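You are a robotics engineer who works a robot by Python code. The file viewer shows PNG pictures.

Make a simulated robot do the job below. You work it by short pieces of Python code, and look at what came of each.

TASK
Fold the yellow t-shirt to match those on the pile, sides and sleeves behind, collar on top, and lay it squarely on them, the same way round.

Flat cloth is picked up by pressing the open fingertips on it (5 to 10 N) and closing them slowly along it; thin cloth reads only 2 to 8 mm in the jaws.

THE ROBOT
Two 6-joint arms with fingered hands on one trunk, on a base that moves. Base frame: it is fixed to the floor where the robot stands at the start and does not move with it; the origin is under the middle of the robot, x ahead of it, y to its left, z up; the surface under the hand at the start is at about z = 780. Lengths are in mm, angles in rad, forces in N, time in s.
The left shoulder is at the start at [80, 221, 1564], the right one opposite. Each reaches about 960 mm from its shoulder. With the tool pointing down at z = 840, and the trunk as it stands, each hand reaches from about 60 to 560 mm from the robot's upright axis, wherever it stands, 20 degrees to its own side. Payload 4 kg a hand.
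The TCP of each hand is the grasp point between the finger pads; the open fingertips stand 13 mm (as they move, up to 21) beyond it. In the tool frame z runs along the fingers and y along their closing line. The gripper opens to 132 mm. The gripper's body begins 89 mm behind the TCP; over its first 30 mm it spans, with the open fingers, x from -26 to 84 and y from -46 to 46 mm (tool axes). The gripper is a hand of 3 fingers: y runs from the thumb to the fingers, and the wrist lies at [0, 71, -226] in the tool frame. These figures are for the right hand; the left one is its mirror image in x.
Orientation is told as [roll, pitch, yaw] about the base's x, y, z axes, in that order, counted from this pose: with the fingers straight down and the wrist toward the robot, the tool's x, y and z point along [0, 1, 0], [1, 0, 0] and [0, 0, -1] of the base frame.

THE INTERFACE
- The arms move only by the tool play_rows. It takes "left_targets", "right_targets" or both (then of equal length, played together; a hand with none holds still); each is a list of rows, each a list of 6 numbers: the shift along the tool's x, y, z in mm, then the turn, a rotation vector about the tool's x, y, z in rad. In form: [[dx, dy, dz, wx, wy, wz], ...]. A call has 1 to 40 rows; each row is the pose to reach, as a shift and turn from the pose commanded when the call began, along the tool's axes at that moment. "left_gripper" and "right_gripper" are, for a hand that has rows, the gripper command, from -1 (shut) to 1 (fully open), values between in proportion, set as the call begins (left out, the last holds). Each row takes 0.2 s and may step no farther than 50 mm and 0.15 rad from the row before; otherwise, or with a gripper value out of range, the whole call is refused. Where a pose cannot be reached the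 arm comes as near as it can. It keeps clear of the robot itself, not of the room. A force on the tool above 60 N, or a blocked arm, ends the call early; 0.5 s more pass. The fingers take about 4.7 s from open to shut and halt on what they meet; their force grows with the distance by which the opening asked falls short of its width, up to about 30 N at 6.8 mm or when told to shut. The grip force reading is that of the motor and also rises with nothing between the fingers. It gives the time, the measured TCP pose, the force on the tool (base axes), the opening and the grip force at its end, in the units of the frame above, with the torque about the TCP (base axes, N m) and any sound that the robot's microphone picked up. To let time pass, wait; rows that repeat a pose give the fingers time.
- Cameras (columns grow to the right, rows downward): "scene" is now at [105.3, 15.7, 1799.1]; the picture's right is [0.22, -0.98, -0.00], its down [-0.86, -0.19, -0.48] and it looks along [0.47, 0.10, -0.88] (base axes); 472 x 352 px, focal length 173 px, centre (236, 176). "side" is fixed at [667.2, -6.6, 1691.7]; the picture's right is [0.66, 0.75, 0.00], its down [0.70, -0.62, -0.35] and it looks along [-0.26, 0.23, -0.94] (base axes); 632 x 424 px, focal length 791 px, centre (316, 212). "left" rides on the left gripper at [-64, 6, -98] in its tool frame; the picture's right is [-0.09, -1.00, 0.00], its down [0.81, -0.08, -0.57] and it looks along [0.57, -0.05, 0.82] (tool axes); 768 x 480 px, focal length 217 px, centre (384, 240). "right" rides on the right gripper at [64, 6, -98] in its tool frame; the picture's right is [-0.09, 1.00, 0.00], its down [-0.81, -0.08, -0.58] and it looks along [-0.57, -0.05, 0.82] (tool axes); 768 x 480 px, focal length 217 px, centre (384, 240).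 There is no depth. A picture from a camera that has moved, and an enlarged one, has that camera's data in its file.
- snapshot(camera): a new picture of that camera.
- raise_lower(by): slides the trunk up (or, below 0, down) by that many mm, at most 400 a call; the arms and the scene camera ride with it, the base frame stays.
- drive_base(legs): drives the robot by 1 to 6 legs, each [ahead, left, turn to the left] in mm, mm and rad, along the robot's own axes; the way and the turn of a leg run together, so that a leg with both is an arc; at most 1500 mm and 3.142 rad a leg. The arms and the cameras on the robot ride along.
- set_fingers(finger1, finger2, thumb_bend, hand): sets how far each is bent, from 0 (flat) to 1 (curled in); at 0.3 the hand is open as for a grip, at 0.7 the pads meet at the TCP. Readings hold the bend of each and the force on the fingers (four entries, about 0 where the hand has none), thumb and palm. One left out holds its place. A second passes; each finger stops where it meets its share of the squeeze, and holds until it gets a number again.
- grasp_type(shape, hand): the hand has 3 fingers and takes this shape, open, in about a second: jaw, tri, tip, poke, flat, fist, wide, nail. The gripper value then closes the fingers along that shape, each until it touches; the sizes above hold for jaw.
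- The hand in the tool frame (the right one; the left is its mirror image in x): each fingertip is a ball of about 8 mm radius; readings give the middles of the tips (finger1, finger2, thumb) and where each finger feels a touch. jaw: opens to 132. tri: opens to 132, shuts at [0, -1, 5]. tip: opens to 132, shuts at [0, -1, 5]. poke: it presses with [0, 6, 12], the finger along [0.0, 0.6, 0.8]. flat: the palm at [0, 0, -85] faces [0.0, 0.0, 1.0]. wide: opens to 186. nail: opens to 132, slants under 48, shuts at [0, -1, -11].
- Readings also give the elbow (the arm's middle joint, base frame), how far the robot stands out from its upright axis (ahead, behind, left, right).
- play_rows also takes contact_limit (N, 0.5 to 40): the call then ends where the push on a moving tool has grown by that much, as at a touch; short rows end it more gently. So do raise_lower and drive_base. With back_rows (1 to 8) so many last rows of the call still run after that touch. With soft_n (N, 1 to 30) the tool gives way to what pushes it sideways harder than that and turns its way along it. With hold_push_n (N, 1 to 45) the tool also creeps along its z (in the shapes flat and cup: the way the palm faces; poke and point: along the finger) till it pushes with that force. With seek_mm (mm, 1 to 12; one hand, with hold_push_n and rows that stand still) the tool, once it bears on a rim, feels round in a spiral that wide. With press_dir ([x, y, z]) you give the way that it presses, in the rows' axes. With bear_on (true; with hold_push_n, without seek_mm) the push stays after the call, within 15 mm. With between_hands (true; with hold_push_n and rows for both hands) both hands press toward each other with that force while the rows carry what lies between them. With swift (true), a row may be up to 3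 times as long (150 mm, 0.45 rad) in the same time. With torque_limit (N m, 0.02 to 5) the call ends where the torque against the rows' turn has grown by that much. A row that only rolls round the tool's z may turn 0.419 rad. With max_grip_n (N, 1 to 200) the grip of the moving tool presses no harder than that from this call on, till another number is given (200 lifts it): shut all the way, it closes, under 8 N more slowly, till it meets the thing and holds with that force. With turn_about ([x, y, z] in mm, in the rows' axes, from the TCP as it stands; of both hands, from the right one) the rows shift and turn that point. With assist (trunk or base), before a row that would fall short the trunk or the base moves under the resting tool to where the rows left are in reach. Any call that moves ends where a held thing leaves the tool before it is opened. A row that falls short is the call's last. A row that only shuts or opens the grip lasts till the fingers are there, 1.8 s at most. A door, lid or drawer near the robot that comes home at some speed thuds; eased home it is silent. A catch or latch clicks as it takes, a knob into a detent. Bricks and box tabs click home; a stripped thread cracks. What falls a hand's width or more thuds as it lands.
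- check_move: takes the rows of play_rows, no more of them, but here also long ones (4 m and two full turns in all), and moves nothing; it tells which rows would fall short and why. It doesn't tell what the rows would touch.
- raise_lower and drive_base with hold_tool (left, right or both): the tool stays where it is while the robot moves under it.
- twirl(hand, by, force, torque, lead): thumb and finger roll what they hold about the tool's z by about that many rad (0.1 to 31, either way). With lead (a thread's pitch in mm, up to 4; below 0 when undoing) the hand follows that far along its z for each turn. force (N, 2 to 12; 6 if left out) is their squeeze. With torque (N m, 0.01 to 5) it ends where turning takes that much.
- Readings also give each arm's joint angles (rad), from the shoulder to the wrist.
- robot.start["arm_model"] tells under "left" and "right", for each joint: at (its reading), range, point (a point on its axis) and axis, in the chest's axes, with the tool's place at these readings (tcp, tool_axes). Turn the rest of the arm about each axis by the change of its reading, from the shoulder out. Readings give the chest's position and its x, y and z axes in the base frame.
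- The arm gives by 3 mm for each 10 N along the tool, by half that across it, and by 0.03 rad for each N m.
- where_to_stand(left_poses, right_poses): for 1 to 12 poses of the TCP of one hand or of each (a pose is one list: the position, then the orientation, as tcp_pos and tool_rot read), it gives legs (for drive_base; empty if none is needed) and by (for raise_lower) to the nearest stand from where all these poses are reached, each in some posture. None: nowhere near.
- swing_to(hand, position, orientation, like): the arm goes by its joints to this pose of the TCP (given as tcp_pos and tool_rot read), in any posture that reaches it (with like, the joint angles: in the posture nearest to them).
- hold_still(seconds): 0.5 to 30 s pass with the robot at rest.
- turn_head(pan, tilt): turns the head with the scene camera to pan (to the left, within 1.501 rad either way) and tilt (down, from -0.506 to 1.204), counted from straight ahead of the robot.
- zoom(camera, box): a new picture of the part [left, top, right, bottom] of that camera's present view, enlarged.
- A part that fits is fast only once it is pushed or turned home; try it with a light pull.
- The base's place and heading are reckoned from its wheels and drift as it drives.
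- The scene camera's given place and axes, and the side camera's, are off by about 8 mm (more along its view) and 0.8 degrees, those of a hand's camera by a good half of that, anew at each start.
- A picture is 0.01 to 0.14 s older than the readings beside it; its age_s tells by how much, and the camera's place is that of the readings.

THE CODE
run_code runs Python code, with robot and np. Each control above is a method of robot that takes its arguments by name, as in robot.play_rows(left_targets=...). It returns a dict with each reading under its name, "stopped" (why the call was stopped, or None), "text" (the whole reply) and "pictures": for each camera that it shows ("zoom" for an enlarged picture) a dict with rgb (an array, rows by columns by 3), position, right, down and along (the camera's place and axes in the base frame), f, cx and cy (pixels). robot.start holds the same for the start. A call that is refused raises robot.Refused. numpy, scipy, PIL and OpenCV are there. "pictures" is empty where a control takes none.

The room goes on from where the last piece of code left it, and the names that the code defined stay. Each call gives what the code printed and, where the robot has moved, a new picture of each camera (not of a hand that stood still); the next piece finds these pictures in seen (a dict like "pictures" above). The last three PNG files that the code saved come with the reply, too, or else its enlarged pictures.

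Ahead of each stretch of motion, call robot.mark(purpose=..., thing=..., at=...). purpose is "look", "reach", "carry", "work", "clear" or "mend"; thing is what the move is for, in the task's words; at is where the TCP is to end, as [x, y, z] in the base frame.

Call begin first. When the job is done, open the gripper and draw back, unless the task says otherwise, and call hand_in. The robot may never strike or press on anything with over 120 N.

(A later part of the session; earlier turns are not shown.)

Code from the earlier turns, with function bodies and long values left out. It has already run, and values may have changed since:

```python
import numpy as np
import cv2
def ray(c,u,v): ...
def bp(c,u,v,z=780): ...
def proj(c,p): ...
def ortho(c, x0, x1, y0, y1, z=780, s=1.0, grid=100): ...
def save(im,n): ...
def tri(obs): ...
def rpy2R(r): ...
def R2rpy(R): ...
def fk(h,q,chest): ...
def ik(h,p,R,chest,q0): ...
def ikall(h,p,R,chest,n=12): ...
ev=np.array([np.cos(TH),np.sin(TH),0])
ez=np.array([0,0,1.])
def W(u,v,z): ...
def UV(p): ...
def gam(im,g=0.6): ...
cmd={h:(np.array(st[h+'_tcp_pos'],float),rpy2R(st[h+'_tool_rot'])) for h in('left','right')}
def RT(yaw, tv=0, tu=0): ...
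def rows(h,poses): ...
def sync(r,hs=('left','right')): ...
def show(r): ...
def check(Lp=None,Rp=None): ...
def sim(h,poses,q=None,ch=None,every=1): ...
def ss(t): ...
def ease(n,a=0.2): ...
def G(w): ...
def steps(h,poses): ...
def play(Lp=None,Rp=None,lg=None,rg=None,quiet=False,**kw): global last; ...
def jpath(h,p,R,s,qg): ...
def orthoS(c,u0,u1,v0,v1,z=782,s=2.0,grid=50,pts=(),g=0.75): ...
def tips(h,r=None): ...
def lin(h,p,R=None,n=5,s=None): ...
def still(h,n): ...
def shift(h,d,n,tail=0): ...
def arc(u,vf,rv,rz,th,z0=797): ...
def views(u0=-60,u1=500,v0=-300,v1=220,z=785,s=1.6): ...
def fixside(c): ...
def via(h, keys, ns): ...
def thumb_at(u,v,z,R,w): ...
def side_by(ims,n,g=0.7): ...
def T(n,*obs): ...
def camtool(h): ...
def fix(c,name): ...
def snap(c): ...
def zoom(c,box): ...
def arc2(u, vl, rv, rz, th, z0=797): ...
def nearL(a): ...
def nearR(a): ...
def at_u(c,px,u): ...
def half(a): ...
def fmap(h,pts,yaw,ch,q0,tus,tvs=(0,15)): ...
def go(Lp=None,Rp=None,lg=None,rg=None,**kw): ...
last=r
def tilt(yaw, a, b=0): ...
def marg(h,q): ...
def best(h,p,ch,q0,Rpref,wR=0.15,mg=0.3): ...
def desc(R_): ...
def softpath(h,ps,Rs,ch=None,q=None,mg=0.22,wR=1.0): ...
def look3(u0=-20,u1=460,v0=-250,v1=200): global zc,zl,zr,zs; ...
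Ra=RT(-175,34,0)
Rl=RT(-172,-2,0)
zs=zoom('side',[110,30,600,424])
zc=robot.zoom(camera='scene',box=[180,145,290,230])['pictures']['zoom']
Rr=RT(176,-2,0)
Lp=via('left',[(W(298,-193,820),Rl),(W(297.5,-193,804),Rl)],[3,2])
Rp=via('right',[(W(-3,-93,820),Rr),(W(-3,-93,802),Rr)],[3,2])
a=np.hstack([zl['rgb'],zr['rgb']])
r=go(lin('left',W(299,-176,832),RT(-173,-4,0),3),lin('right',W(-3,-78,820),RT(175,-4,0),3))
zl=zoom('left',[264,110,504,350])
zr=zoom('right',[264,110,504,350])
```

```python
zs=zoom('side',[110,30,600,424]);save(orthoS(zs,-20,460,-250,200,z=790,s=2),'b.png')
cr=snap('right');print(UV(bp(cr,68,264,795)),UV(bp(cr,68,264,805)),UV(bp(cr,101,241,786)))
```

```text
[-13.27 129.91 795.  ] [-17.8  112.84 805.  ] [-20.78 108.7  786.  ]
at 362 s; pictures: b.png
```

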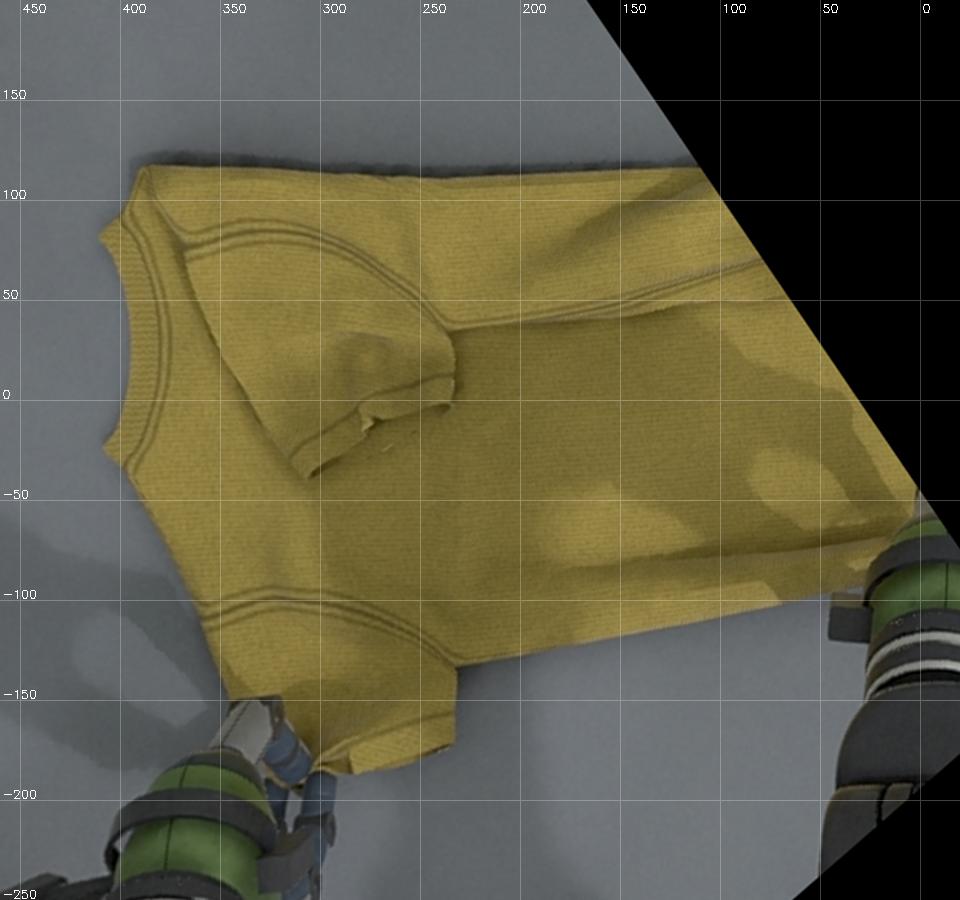

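```python
Lp=via('left',[(W(299,-127,885),RT(-174,-10,0)),(W(299,-64,903),RT(-175,-20,0)),(W(299,-2,880),RT(-176,-33,0)),(W(299,35,830),RT(-177,-44,0))],[5,4,4,5])
Rp=via('right',[(W(-3,-67,826),RT(174,-10,0)),(W(-3,-53,829),RT(173,-20,0)),(W(-3,-37,825),RT(172,-32,0)),(W(-3,-24,818),RT(171,-42,0))],[5,4,4,5])
sim('left',Lp,every=6);sim('right',Rp,every=6)
r=go(Lp,Rp)
if r: look3()
```

```text
left 0 err 0.0 [-0.39 -0.57  2.13 -0.46 -1.13 -2.28] tcp [ 299. -173.  837.] wrist [ 290. -226. 1067.]
left 6 err 0.0 [-0.13 -0.27  2.13 -0.22 -1.46 -2.7 ] tcp [299. -97. 897.] wrist [ 292. -109. 1133.]
left 12 err 0.0 [ 0.02  0.15  1.61 -0.07 -1.65 -2.87] tcp [299.  -2. 880.] wrist [ 294.   62. 1108.]
left 17 err 0.0 [ 0.06  0.39  1.08 -0.02 -1.55 -2.91] tcp [299.  35. 830.] wrist [ 295.  141. 1041.]
right 0 err 0.0 [-0.36 -0.1   1.73 -0.14 -1.03 -2.91] tcp [ -3. -77. 820.] wrist [   3. -130. 1051.]
right 6 err 0.0 [-0.35  0.05  1.6  -0.12 -1.23 -2.92] tcp [ -3. -61. 828.] wrist [   5.  -72. 1064.]
right 12 err 0.0 [-0.33  0.33  1.21 -0.1  -1.41 -2.93] tcp [ -3. -37. 825.] wrist [   7.   23. 1053.]
right 17 err 0.0 [-0.33  0.53  0.82 -0.1  -1.41 -2.93] tcp [ -3. -24. 818.] wrist [   8.   75. 1032.]
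t 365.8 stopped None chest [4.5, 0.9, 1444.1]
left uvz [300.    34.48 825.7 ] rot [  -2.9  -44.4 -161.5] F [-0.3, -0.2, -0.2] w 0.0 gf 12.3 q [0.059, 0.372, 0.0, 1.103, -0.017, -1.555, -2.909]
   tips [[-12.7, 4.3, 7.0], [11.5, 4.0, 6.0], [-0.3, -7.8, 2.7]] ff [0.0, 0.0, 0.0, 0.1, 0.1, 0.1]
right uvz [ -3.15 -24.28 814.  ] rot [   8.1  -41.5 -177.6] F [0.3, -2.0, 1.9] w 0.0 gf 12.0 q [-0.33, 0.506, 0.0, 0.866, -0.099, -1.421, -2.927]
   tips [[11.9, 4.8, 6.4], [-12.2, 4.0, 4.7], [-0.1, -9.0, 4.6]] ff [0.0, 0.1, 0.0, 0.1, 0.1, 0.1]
at 366 s; pictures: scene, right, left, side, b.png, a.png, c.png
```

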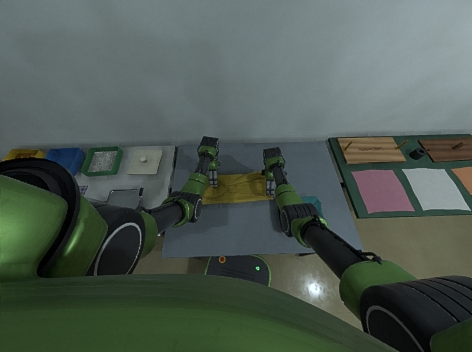

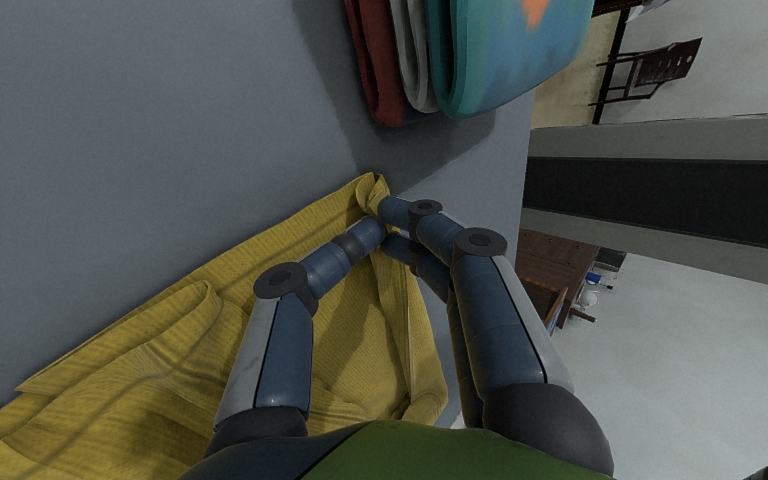

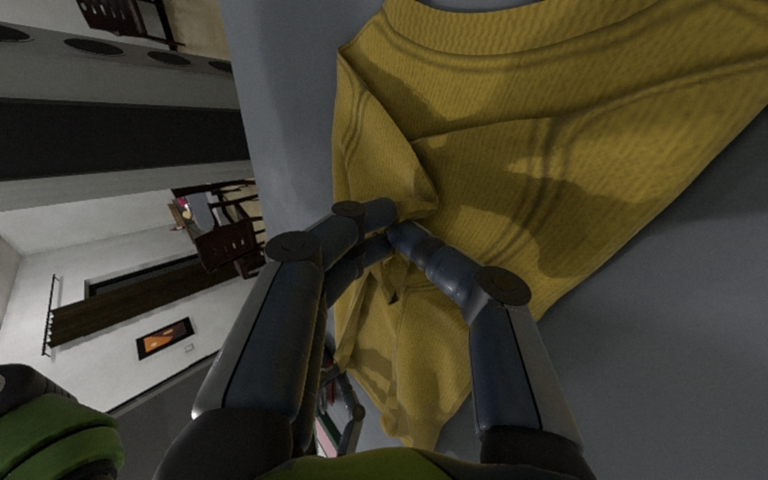

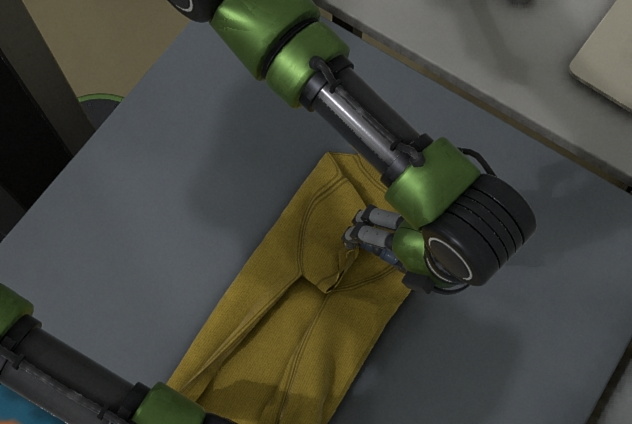

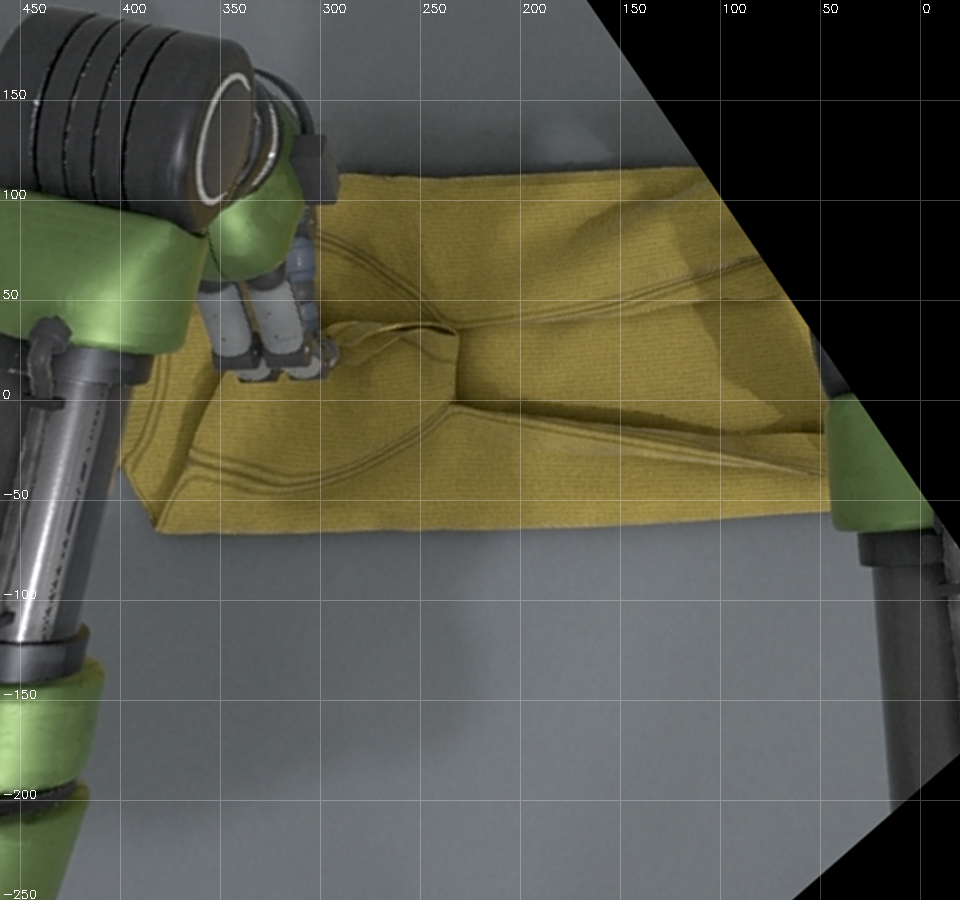

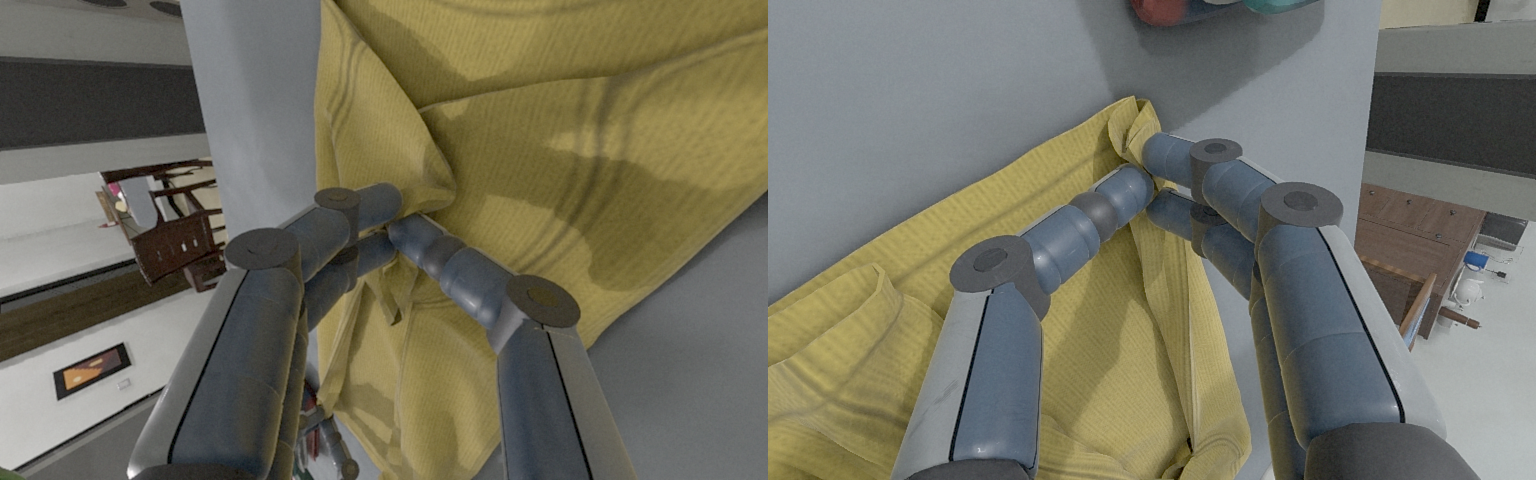

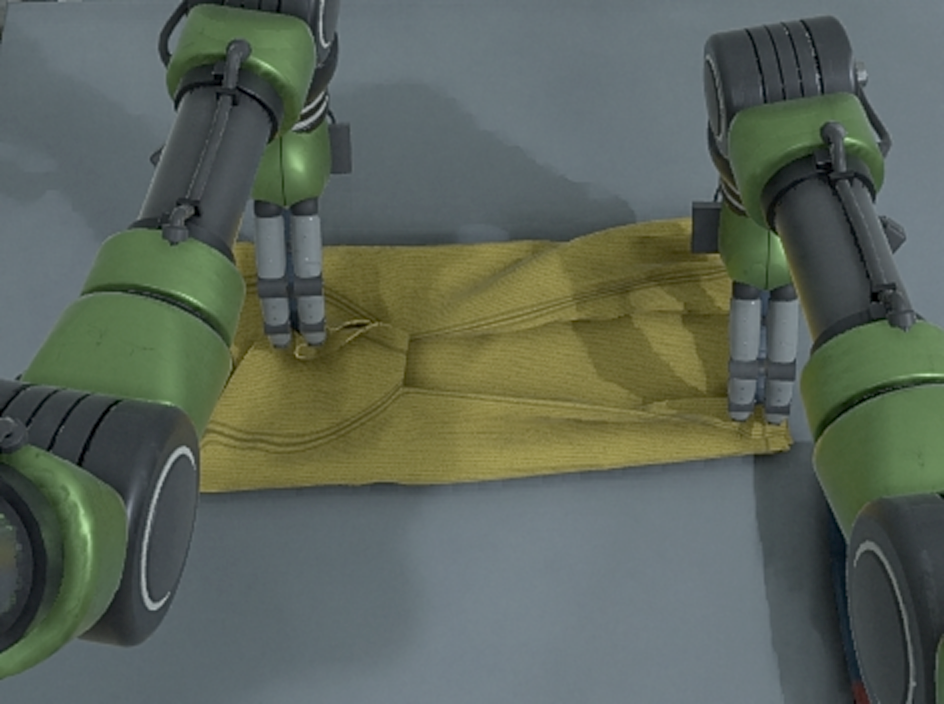

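```python
import inspect
show(last)
look3()
```

```text
t 365.8 stopped None chest [4.5, 0.9, 1444.1]
left uvz [300.    34.48 825.7 ] rot [  -2.9  -44.4 -161.5] F [-0.3, -0.2, -0.2] w 0.0 gf 12.3 q [0.059, 0.372, 0.0, 1.103, -0.017, -1.555, -2.909]
   tips [[-12.7, 4.3, 7.0], [11.5, 4.0, 6.0], [-0.3, -7.8, 2.7]] ff [0.0, 0.0, 0.0, 0.1, 0.1, 0.1]
right uvz [ -3.15 -24.28 814.  ] rot [   8.1  -41.5 -177.6] F [0.3, -2.0, 1.9] w 0.0 gf 12.0 q [-0.33, 0.506, 0.0, 0.866, -0.099, -1.421, -2.927]
   tips [[11.9, 4.8, 6.4], [-12.2, 4.0, 4.7], [-0.1, -9.0, 4.6]] ff [0.0, 0.1, 0.0, 0.1, 0.1, 0.1]
at 366 s; pictures: b.png, a.png, c.png
```

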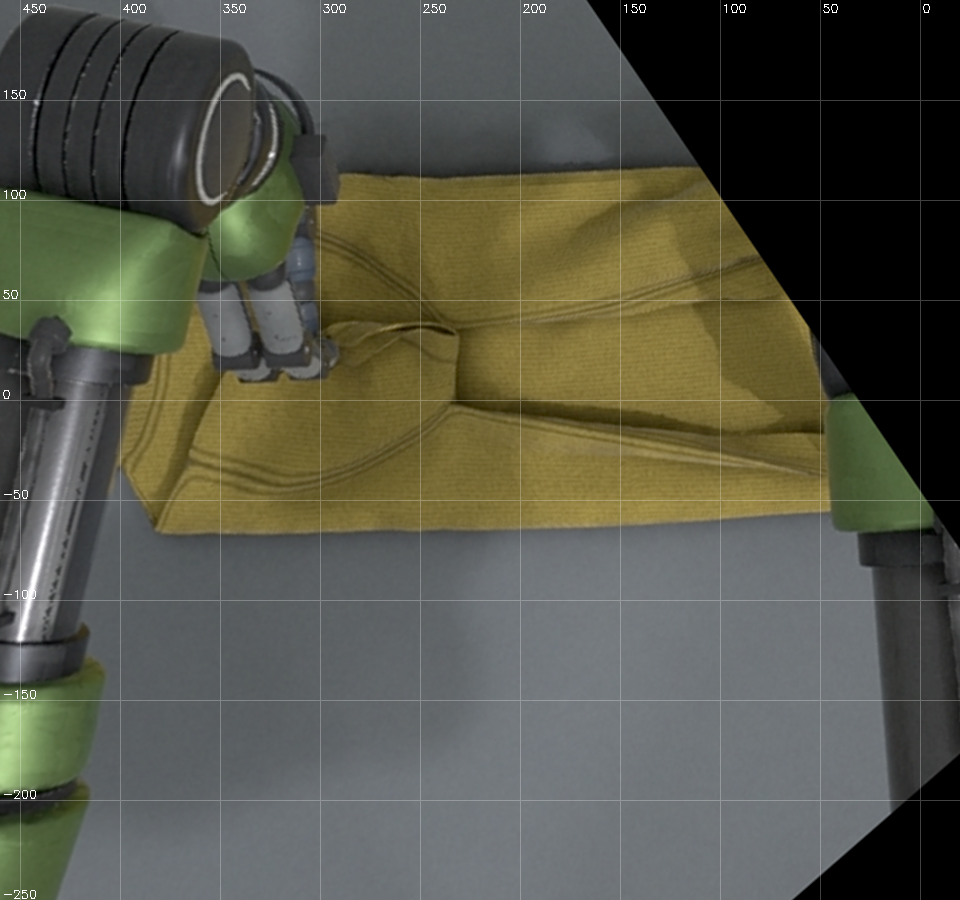

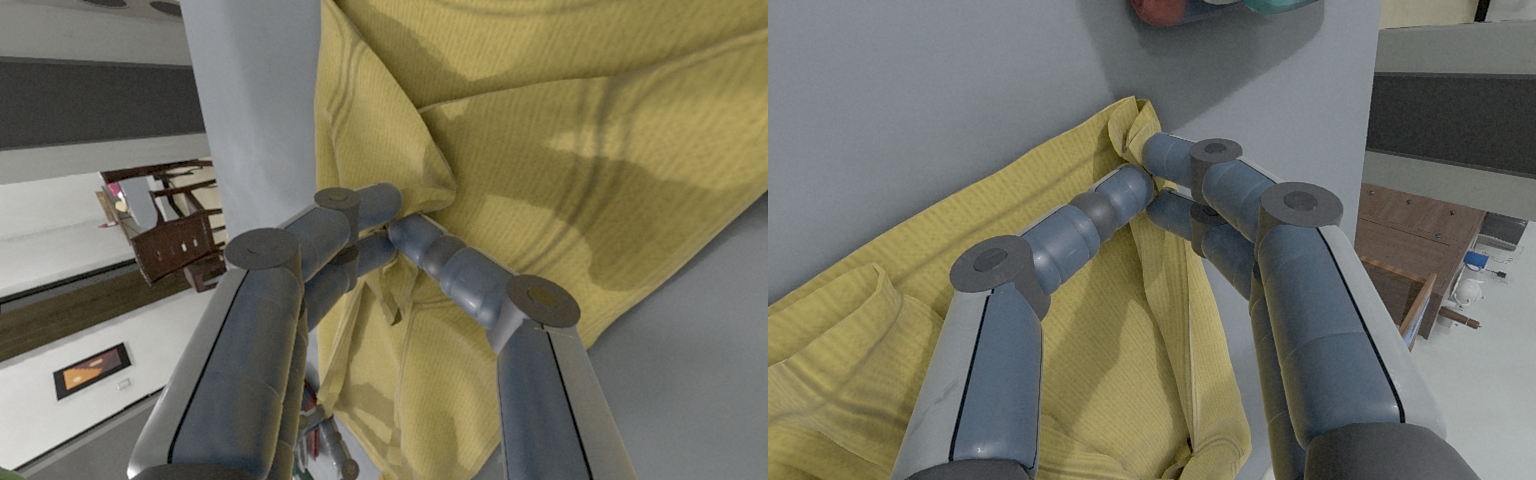

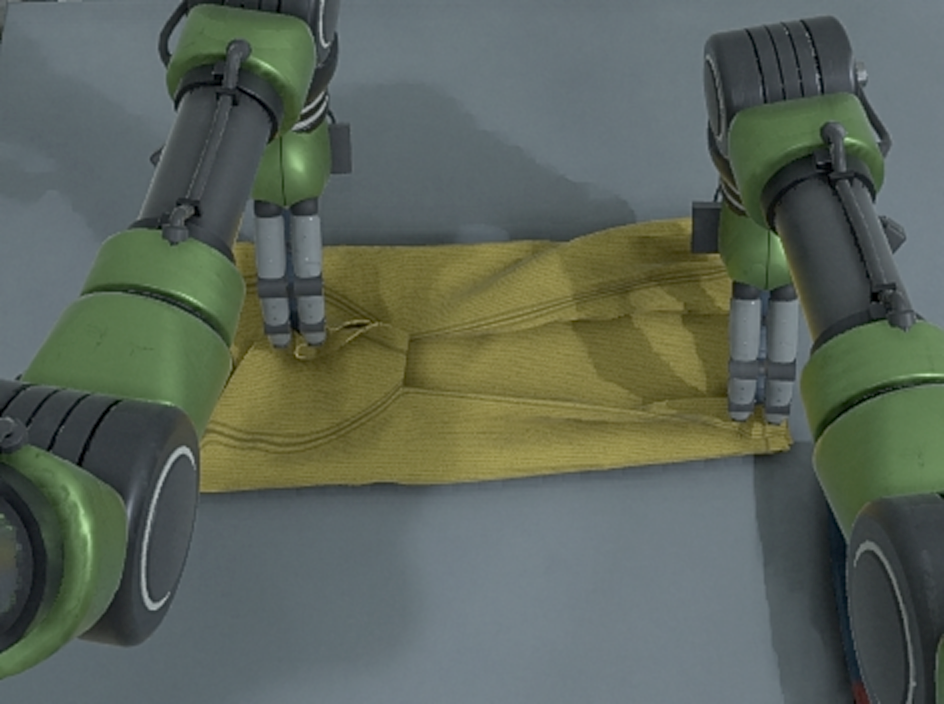

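```python
robot.mark(purpose='work',thing='yellow t-shirt',at=W(-3,-10,816).tolist())
r=go(lin('left',W(300,41,825),None,3),lin('right',W(-3,-10,817),None,3))
look3()
```

```text
t 367.4 stopped None chest [4.4, 0.8, 1444.1]
left uvz [299.52  41.27 824.8 ] rot [  -2.9  -44.3 -161.5] F [-0.5, 0.4, -0.9] w 0.0 gf 11.9 q [0.061, 0.394, 0.0, 1.066, -0.019, -1.539, -2.911]
   tips [[-12.7, 4.3, 7.0], [11.5, 4.0, 6.0], [-0.3, -7.8, 2.7]] ff [0.1, 0.0, 0.1, 0.1, 0.0, 0.1]
right uvz [ -2.83  -9.65 816.2 ] rot [   8.   -41.4 -177.6] F [0.0, -2.0, 1.8] w 0.0 gf 11.7 q [-0.328, 0.567, 0.0, 0.77, -0.099, -1.386, -2.925]
   tips [[11.9, 4.8, 6.4], [-12.2, 4.0, 4.7], [-0.1, -9.0, 4.6]] ff [0.1, 0.0, 0.1, 0.1, 0.1, 0.1]
at 368 s; pictures: scene, right, left, side, b.png, a.png, c.png
```

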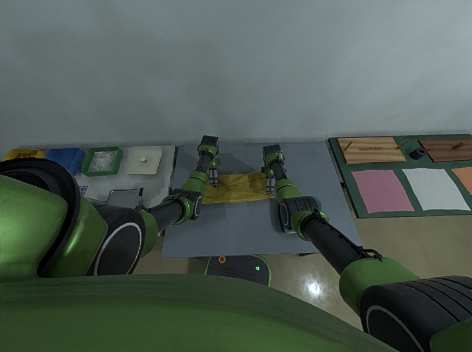

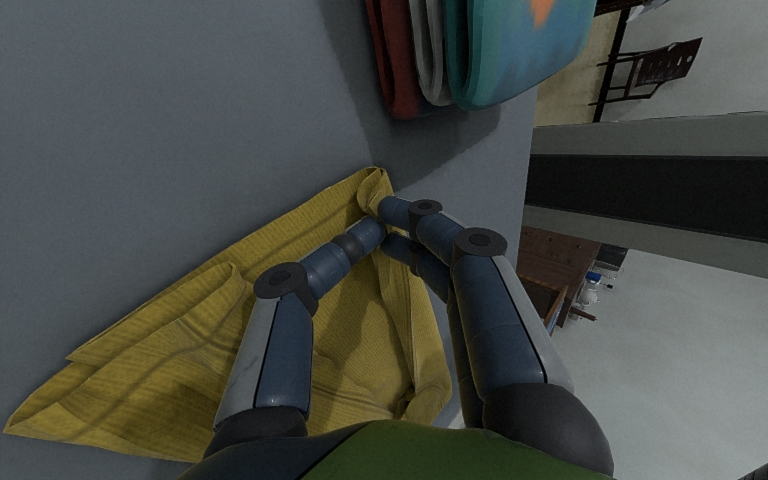

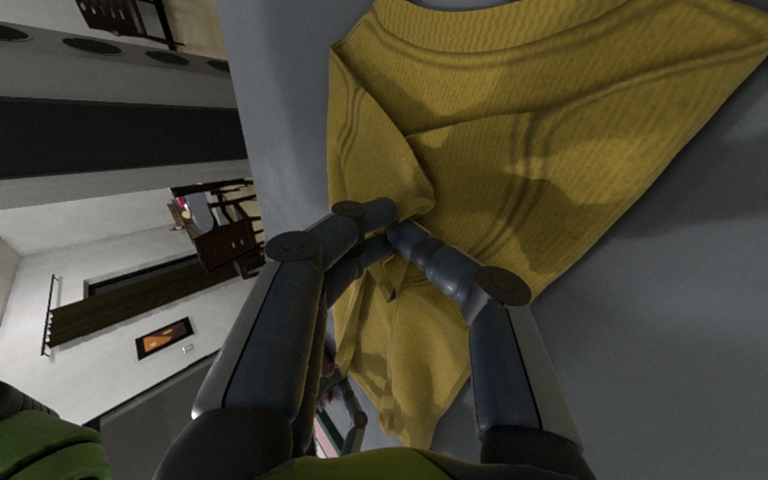

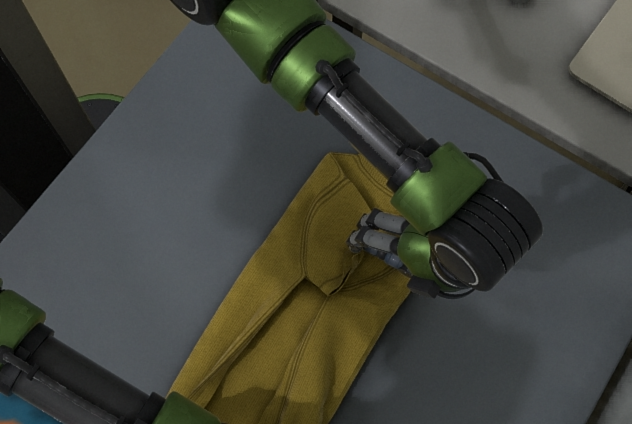

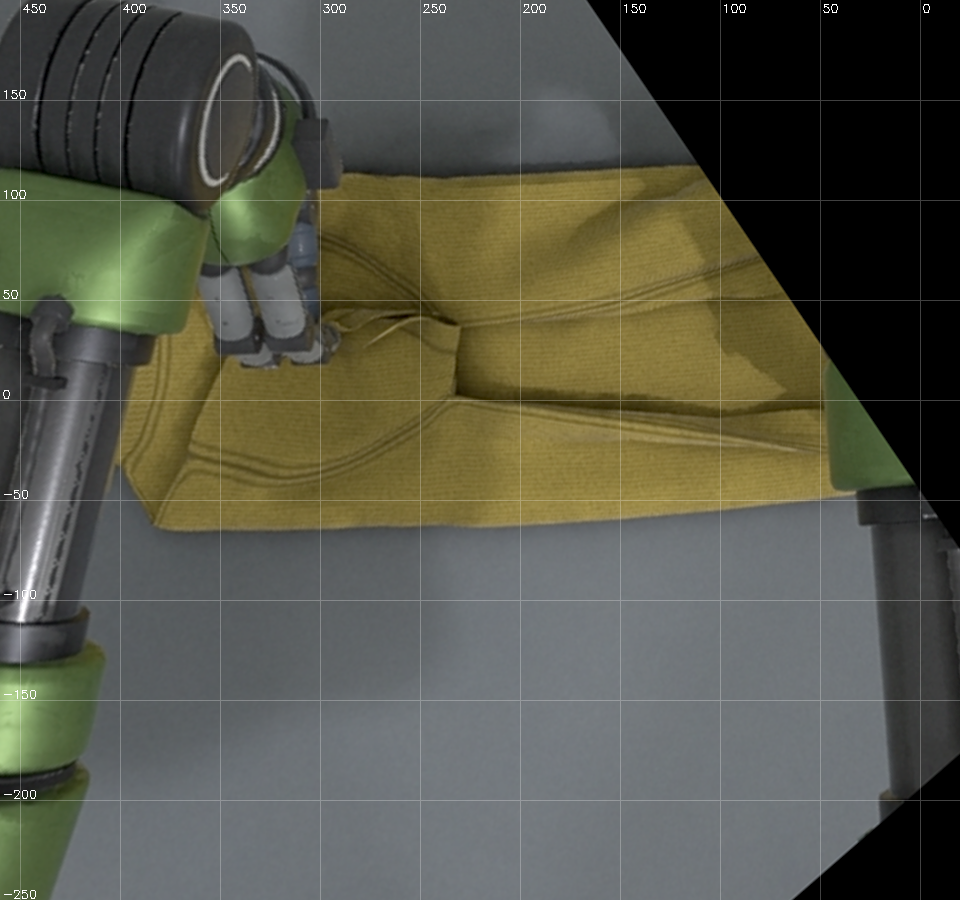

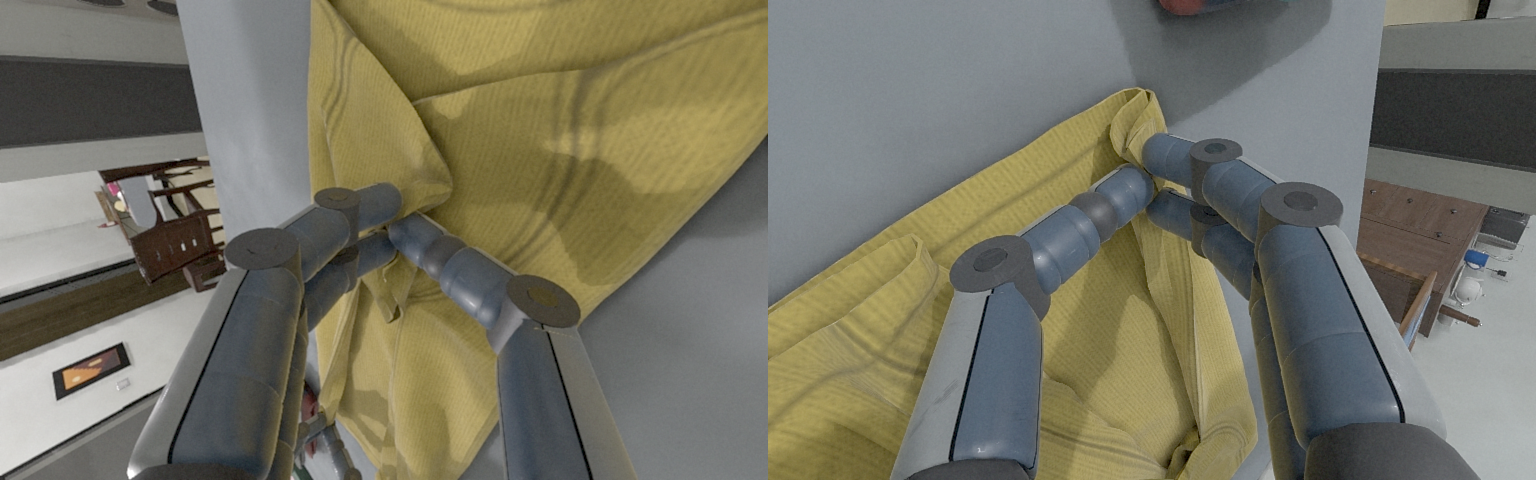

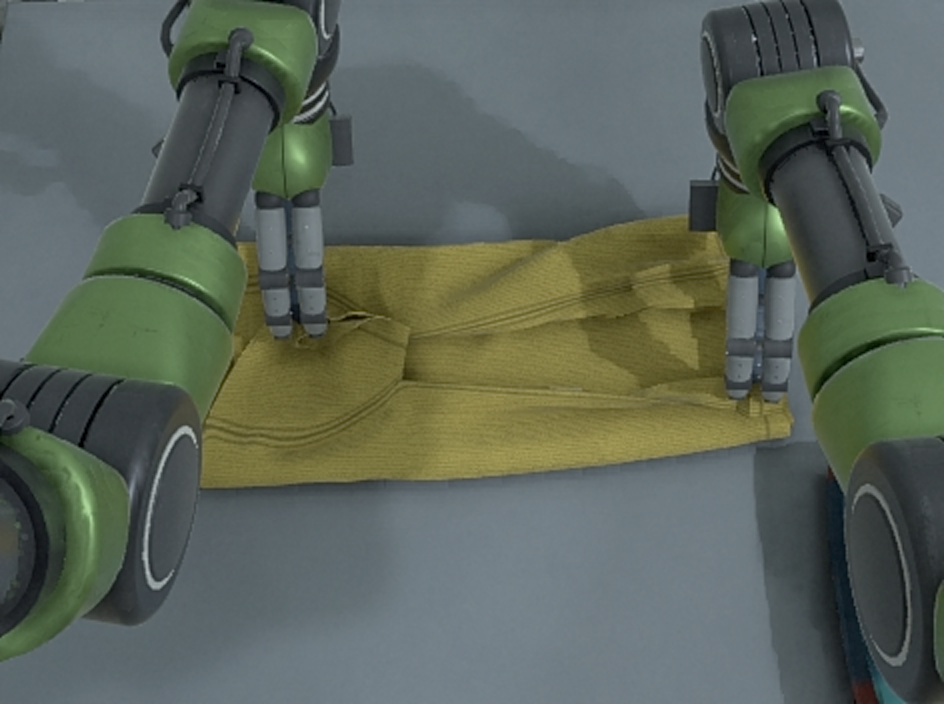

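```python
robot.mark(purpose='clear',thing='yellow t-shirt',at=W(-3,25,855).tolist())
r=go(shift('left',ez*4,2,3),shift('right',ez*6,2,3),lg=G(24),rg=G(24))
zL=cmd['left'][1][:,2];zR=cmd['right'][1][:,2]
r=go(lin('left',cmd['left'][0]-zL*45+ev*6,None,5),lin('right',cmd['right'][0]-zR*45+ev*6,None,5))
look3()
```

```text
t 368.6 stopped None chest [4.5, 0.8, 1444.1]
left uvz [299.91  40.96 828.9 ] rot [  -2.9  -44.3 -161.5] F [-0.6, 0.3, -0.9] w 24.7 gf 0.0 q [0.061, 0.391, 0.0, 1.086, -0.019, -1.553, -2.913]
   tips [[-12.0, 20.8, 5.3], [12.3, 20.2, 4.2], [-0.5, -20.3, 4.8]] ff [0.0, 0.0, 0.0, 0.1, 0.1, 0.0]
right uvz [ -2.88  -9.46 822.6 ] rot [   8.1  -41.5 -177.6] F [0.2, -2.0, 1.7] w 25.8 gf 0.0 q [-0.328, 0.559, 0.0, 0.806, -0.099, -1.412, -2.929]
   tips [[11.7, 20.2, 4.9], [-12.4, 19.8, 4.8], [-0.2, -21.2, 4.7]] ff [0.0, 0.0, 0.0, 0.0, 0.0, 0.0]
t 371.0 stopped None chest [4.8, 0.9, 1444.1]
left uvz [299.56  78.62 861.1 ] rot [  -2.9  -44.3 -161.5] F [-0.2, 0.6, -0.7] w 24.3 gf 0.1 q [0.073, 0.497, 0.0, 1.012, -0.019, -1.588, -2.925]
   tips [[-12.0, 20.8, 5.3], [12.3, 20.2, 4.2], [-0.5, -20.3, 4.8]] ff [0.0, 0.0, 0.1, 0.1, 0.1, 0.1]
right uvz [ -2.27  25.67 855.5 ] rot [   8.1  -41.6 -177.7] F [0.5, -2.1, 1.6] w 25.8 gf 0.1 q [-0.325, 0.681, 0.0, 0.691, -0.099, -1.422, -2.934]
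   tips [[11.7, 20.2, 4.9], [-12.4, 19.8, 4.8], [-0.2, -21.2, 4.7]] ff [0.0, 0.1, 0.0, 0.0, 0.0, 0.0]
at 371 s; pictures: scene, right, left, side, b.png, a.png, c.png
```

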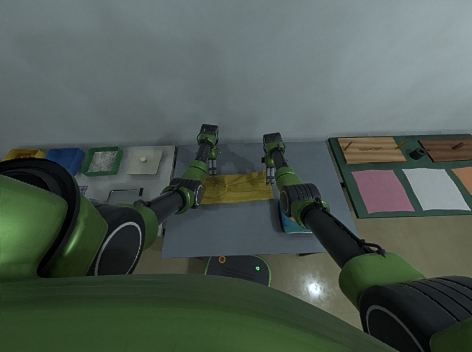

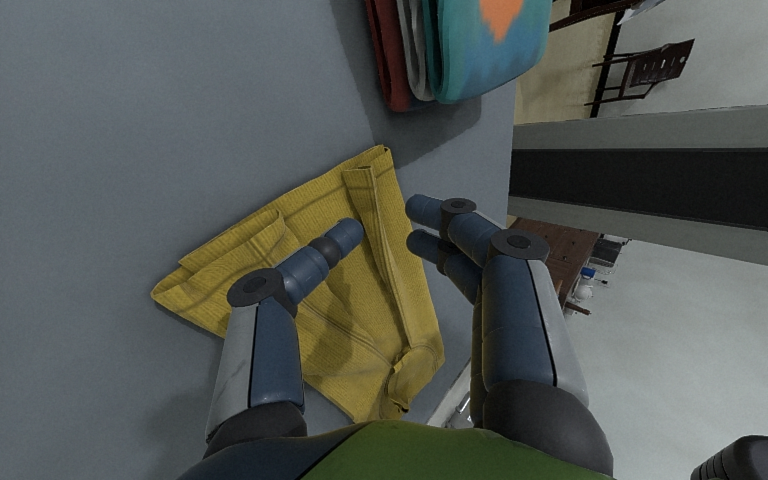

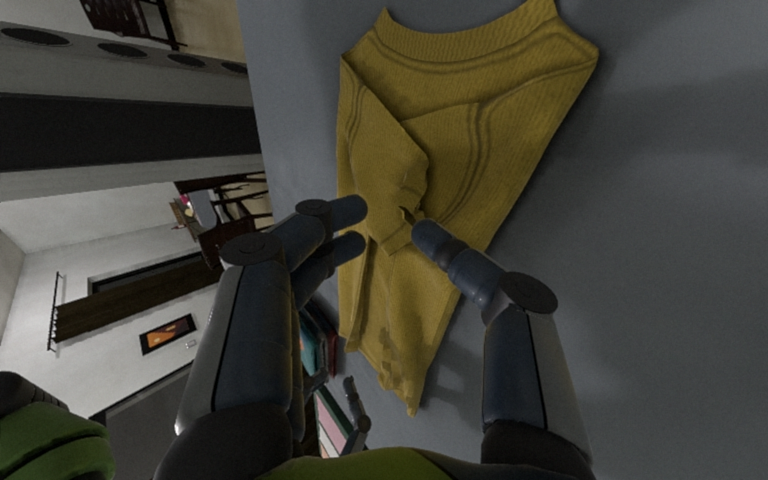

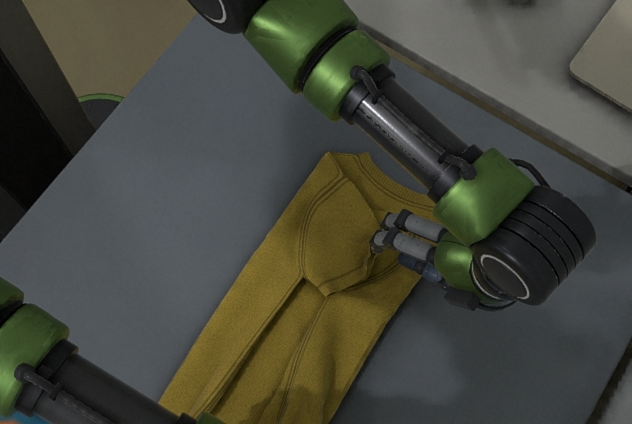

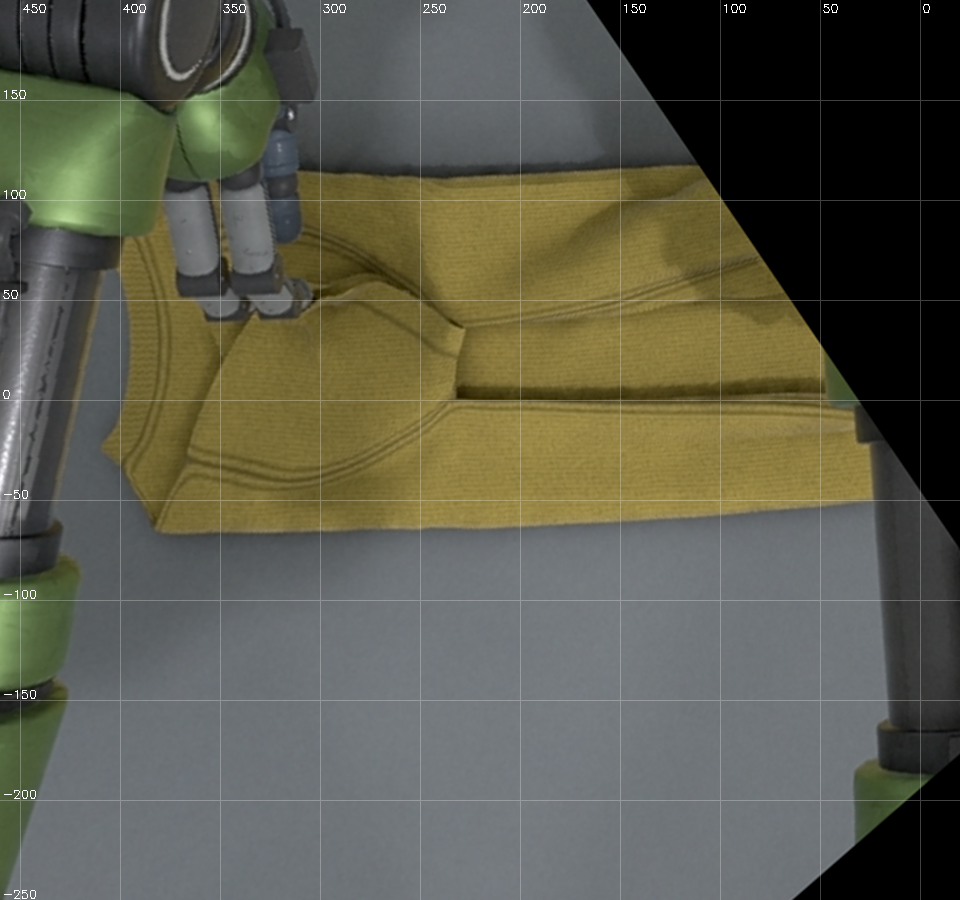

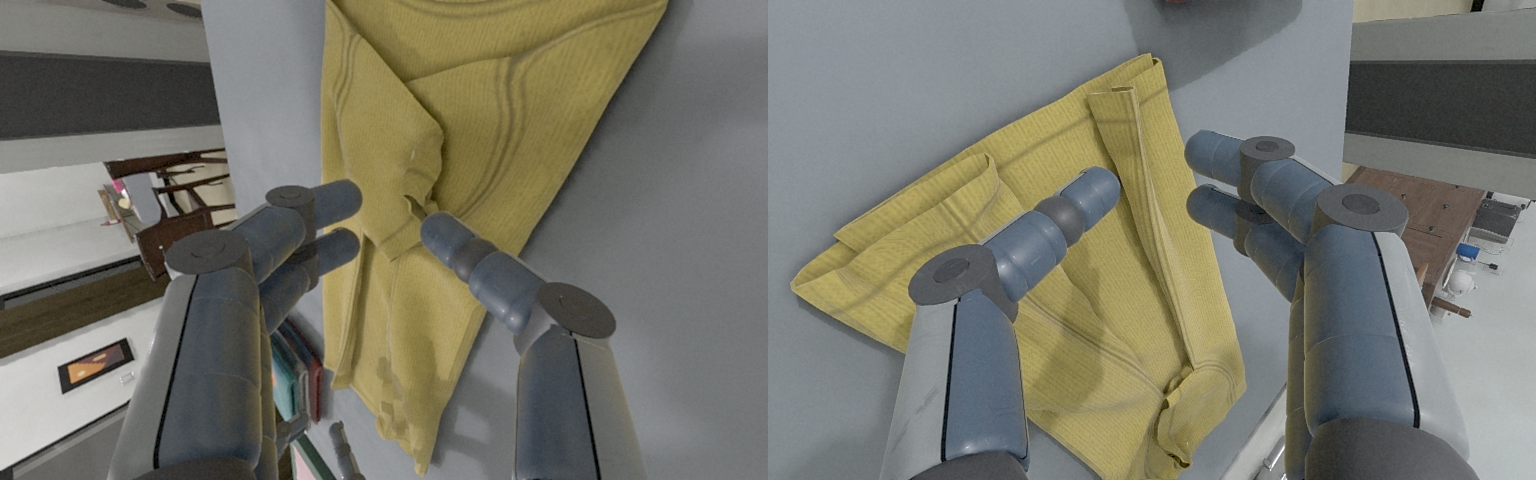

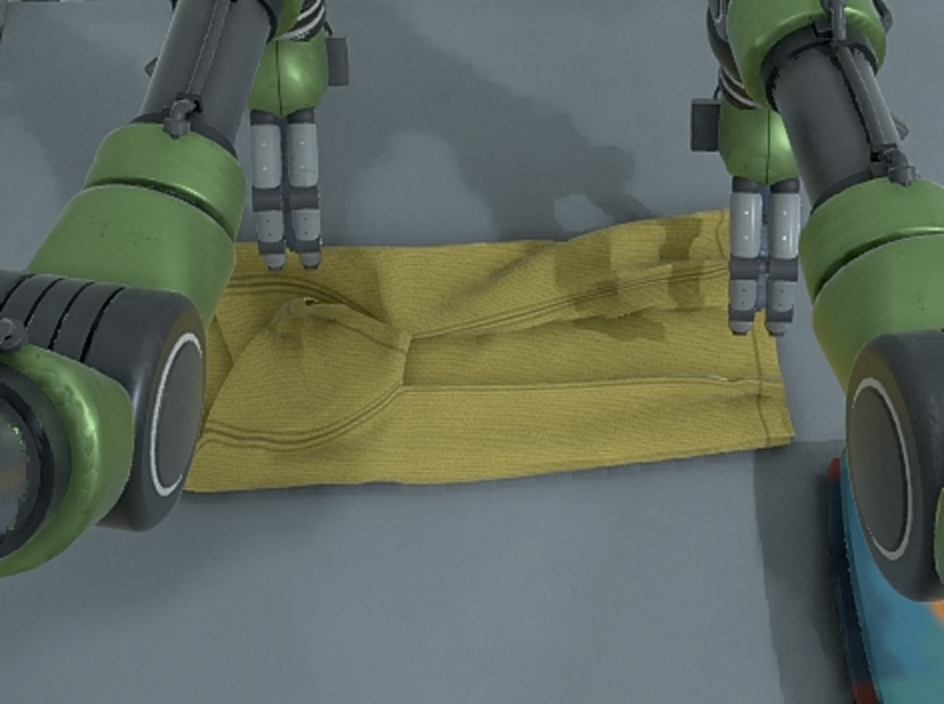

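```python
zr=zoom('right',[140,125,420,345]);save(gam(zr['rgb'],0.7),'a.png')
zl=zoom('left',[320,110,480,430]);save(gam(zl['rgb'],0.7),'b.png')
zr2=zoom('right',[330,300,470,440]);save(gam(zr2['rgb'],0.7),'c.png')
print(zr['rgb'].shape,zl['rgb'].shape,zr2['rgb'].shape)
```

```text
(480, 768, 3) (480, 768, 3) (480, 768, 3)
at 371 s; pictures: a.png, b.png, c.png
```

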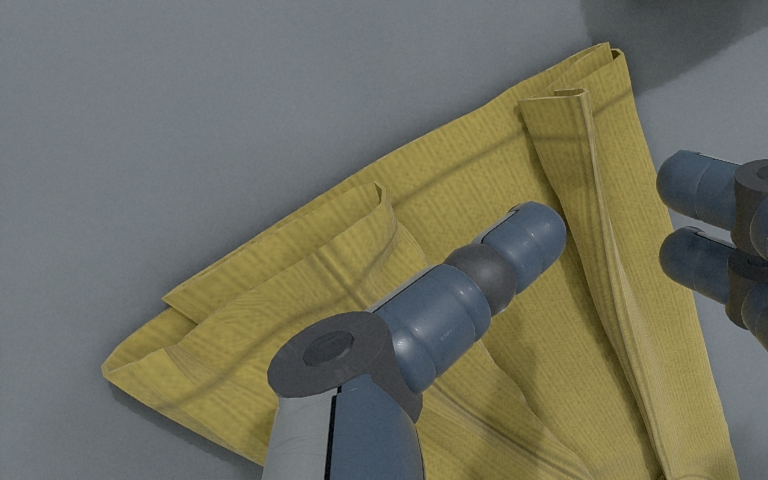

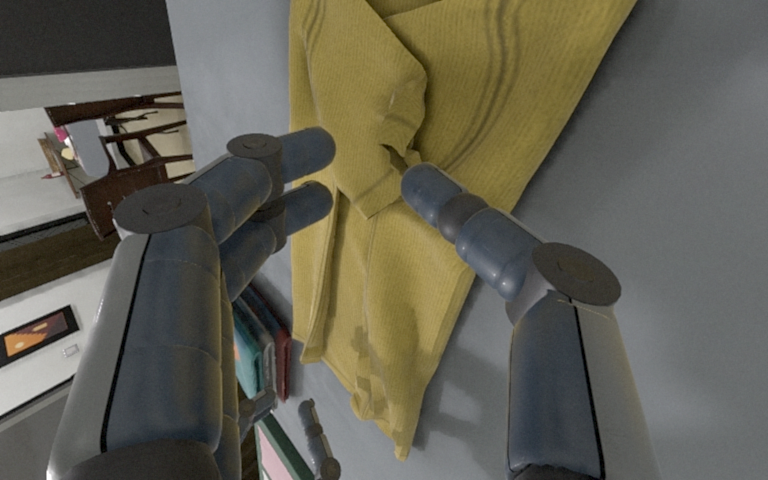

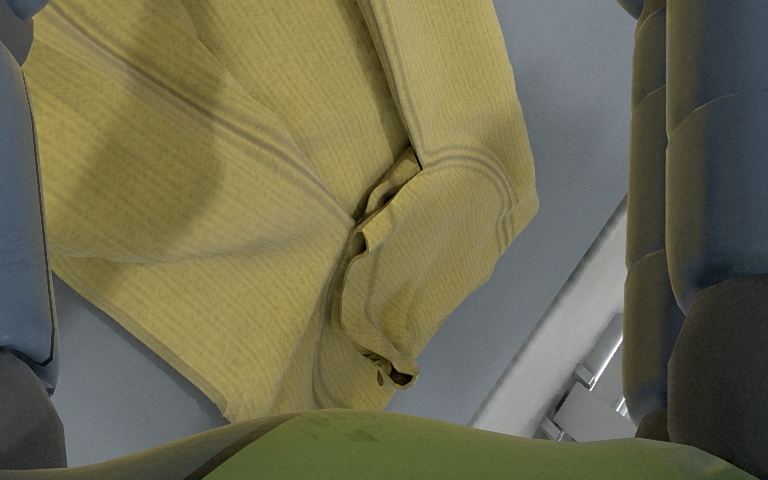

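```python
zl2=zoom('left',[330,335,430,425]);save(gam(zl2['rgb'],0.7),'b.png')
zc=robot.zoom(camera='scene',box=[240,160,290,205])['pictures']['zoom']
save(gam(zc['rgb'],0.7),'c.png')
zs=zoom('side',[280,170,440,320]);save(gam(zs['rgb'],0.7),'a.png')
for n,p in [('near corner',(612,45)),('near corner2',(625,52)),('flap tip',(520,98)),('flap tip2',(585,92)),('far corner low',(165,298)),('far corner up',(103,372)),('far flap tip',(377,182))]:
    print(n,[UV(bp(zr,*p,z)).round(0) for z in (784,800,815)])
```

```text
near corner [array([-27., -49., 784.]), array([-31., -36., 800.]), array([-35., -24., 815.])]
near corner2 [array([-22., -55., 784.]), array([-26., -41., 800.]), array([-31., -28., 815.])]
flap tip [array([-24.,  -1., 784.]), array([-28.,   7., 800.]), array([-32.,  15., 815.])]
flap tip2 [array([-15., -30., 784.]), array([-20., -19., 800.]), array([-25.,  -8., 815.])]
far corner low [array([-18., 118., 784.]), array([-23., 114., 800.]), array([-27., 111., 815.])]
far corner up [array([ -8., 138., 784.]), array([-14., 133., 800.]), array([-20., 127., 815.])]
far flap tip [array([-20.,  57., 784.]), array([-25.,  60., 800.]), array([-29.,  62., 815.])]
at 371 s; pictures: b.png, c.png, a.png
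```

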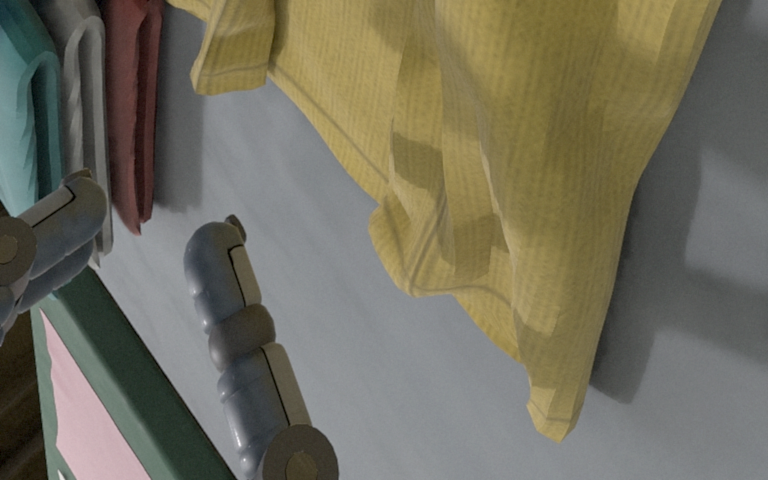

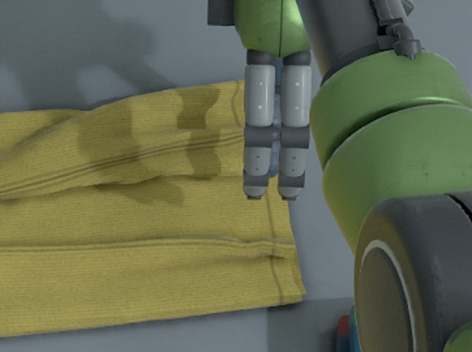

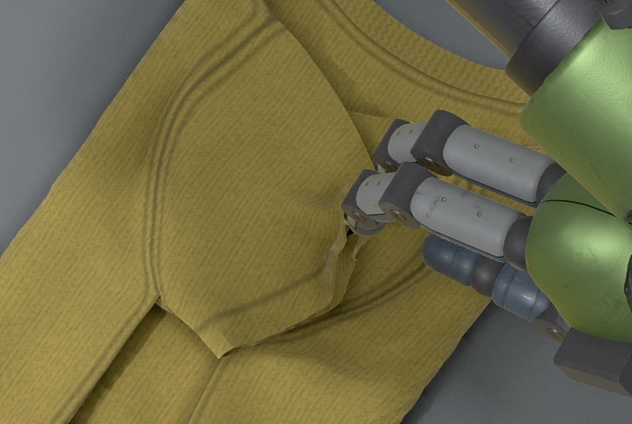

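```python
T('flap tip',(zr,520,98),(zl2,265,88))
T('flap tip2',(zr,585,92),(zl2,195,90))
T('far up corner',(zr,103,372),(zl2,560,440))
T('far flap tip',(zr,377,182),(zl2,372,222))
T('far S',(zr,165,348),(zl2,530,375))
zl3=zoom('left',[350,150,460,260]);save(gam(zl3['rgb'],0.7),'b.png')
zs2=zoom('side',[280,170,440,320])
print(proj(zl3,W(300,50,810)),proj(zr2,W(300,50,810)),proj(zr2,W(300,50,790)))
```

```text
flap tip [-25.61   2.95 790.4 ] [0.5, 0.5]
flap tip2 [-23.29 -11.12 809.3 ] [0.7, 0.7]
far up corner [-12.84 133.47 796.7 ] [0.3, 0.3]
far flap tip [-22.55  58.5  793.2 ] [0.3, 0.3]
far S [ -9.22 120.77 793.4 ] [2.5, 2.5]
[399.66 201.96] [393.05 353.45] [360.66 316.36]
at 371 s; pictures: b.png
```

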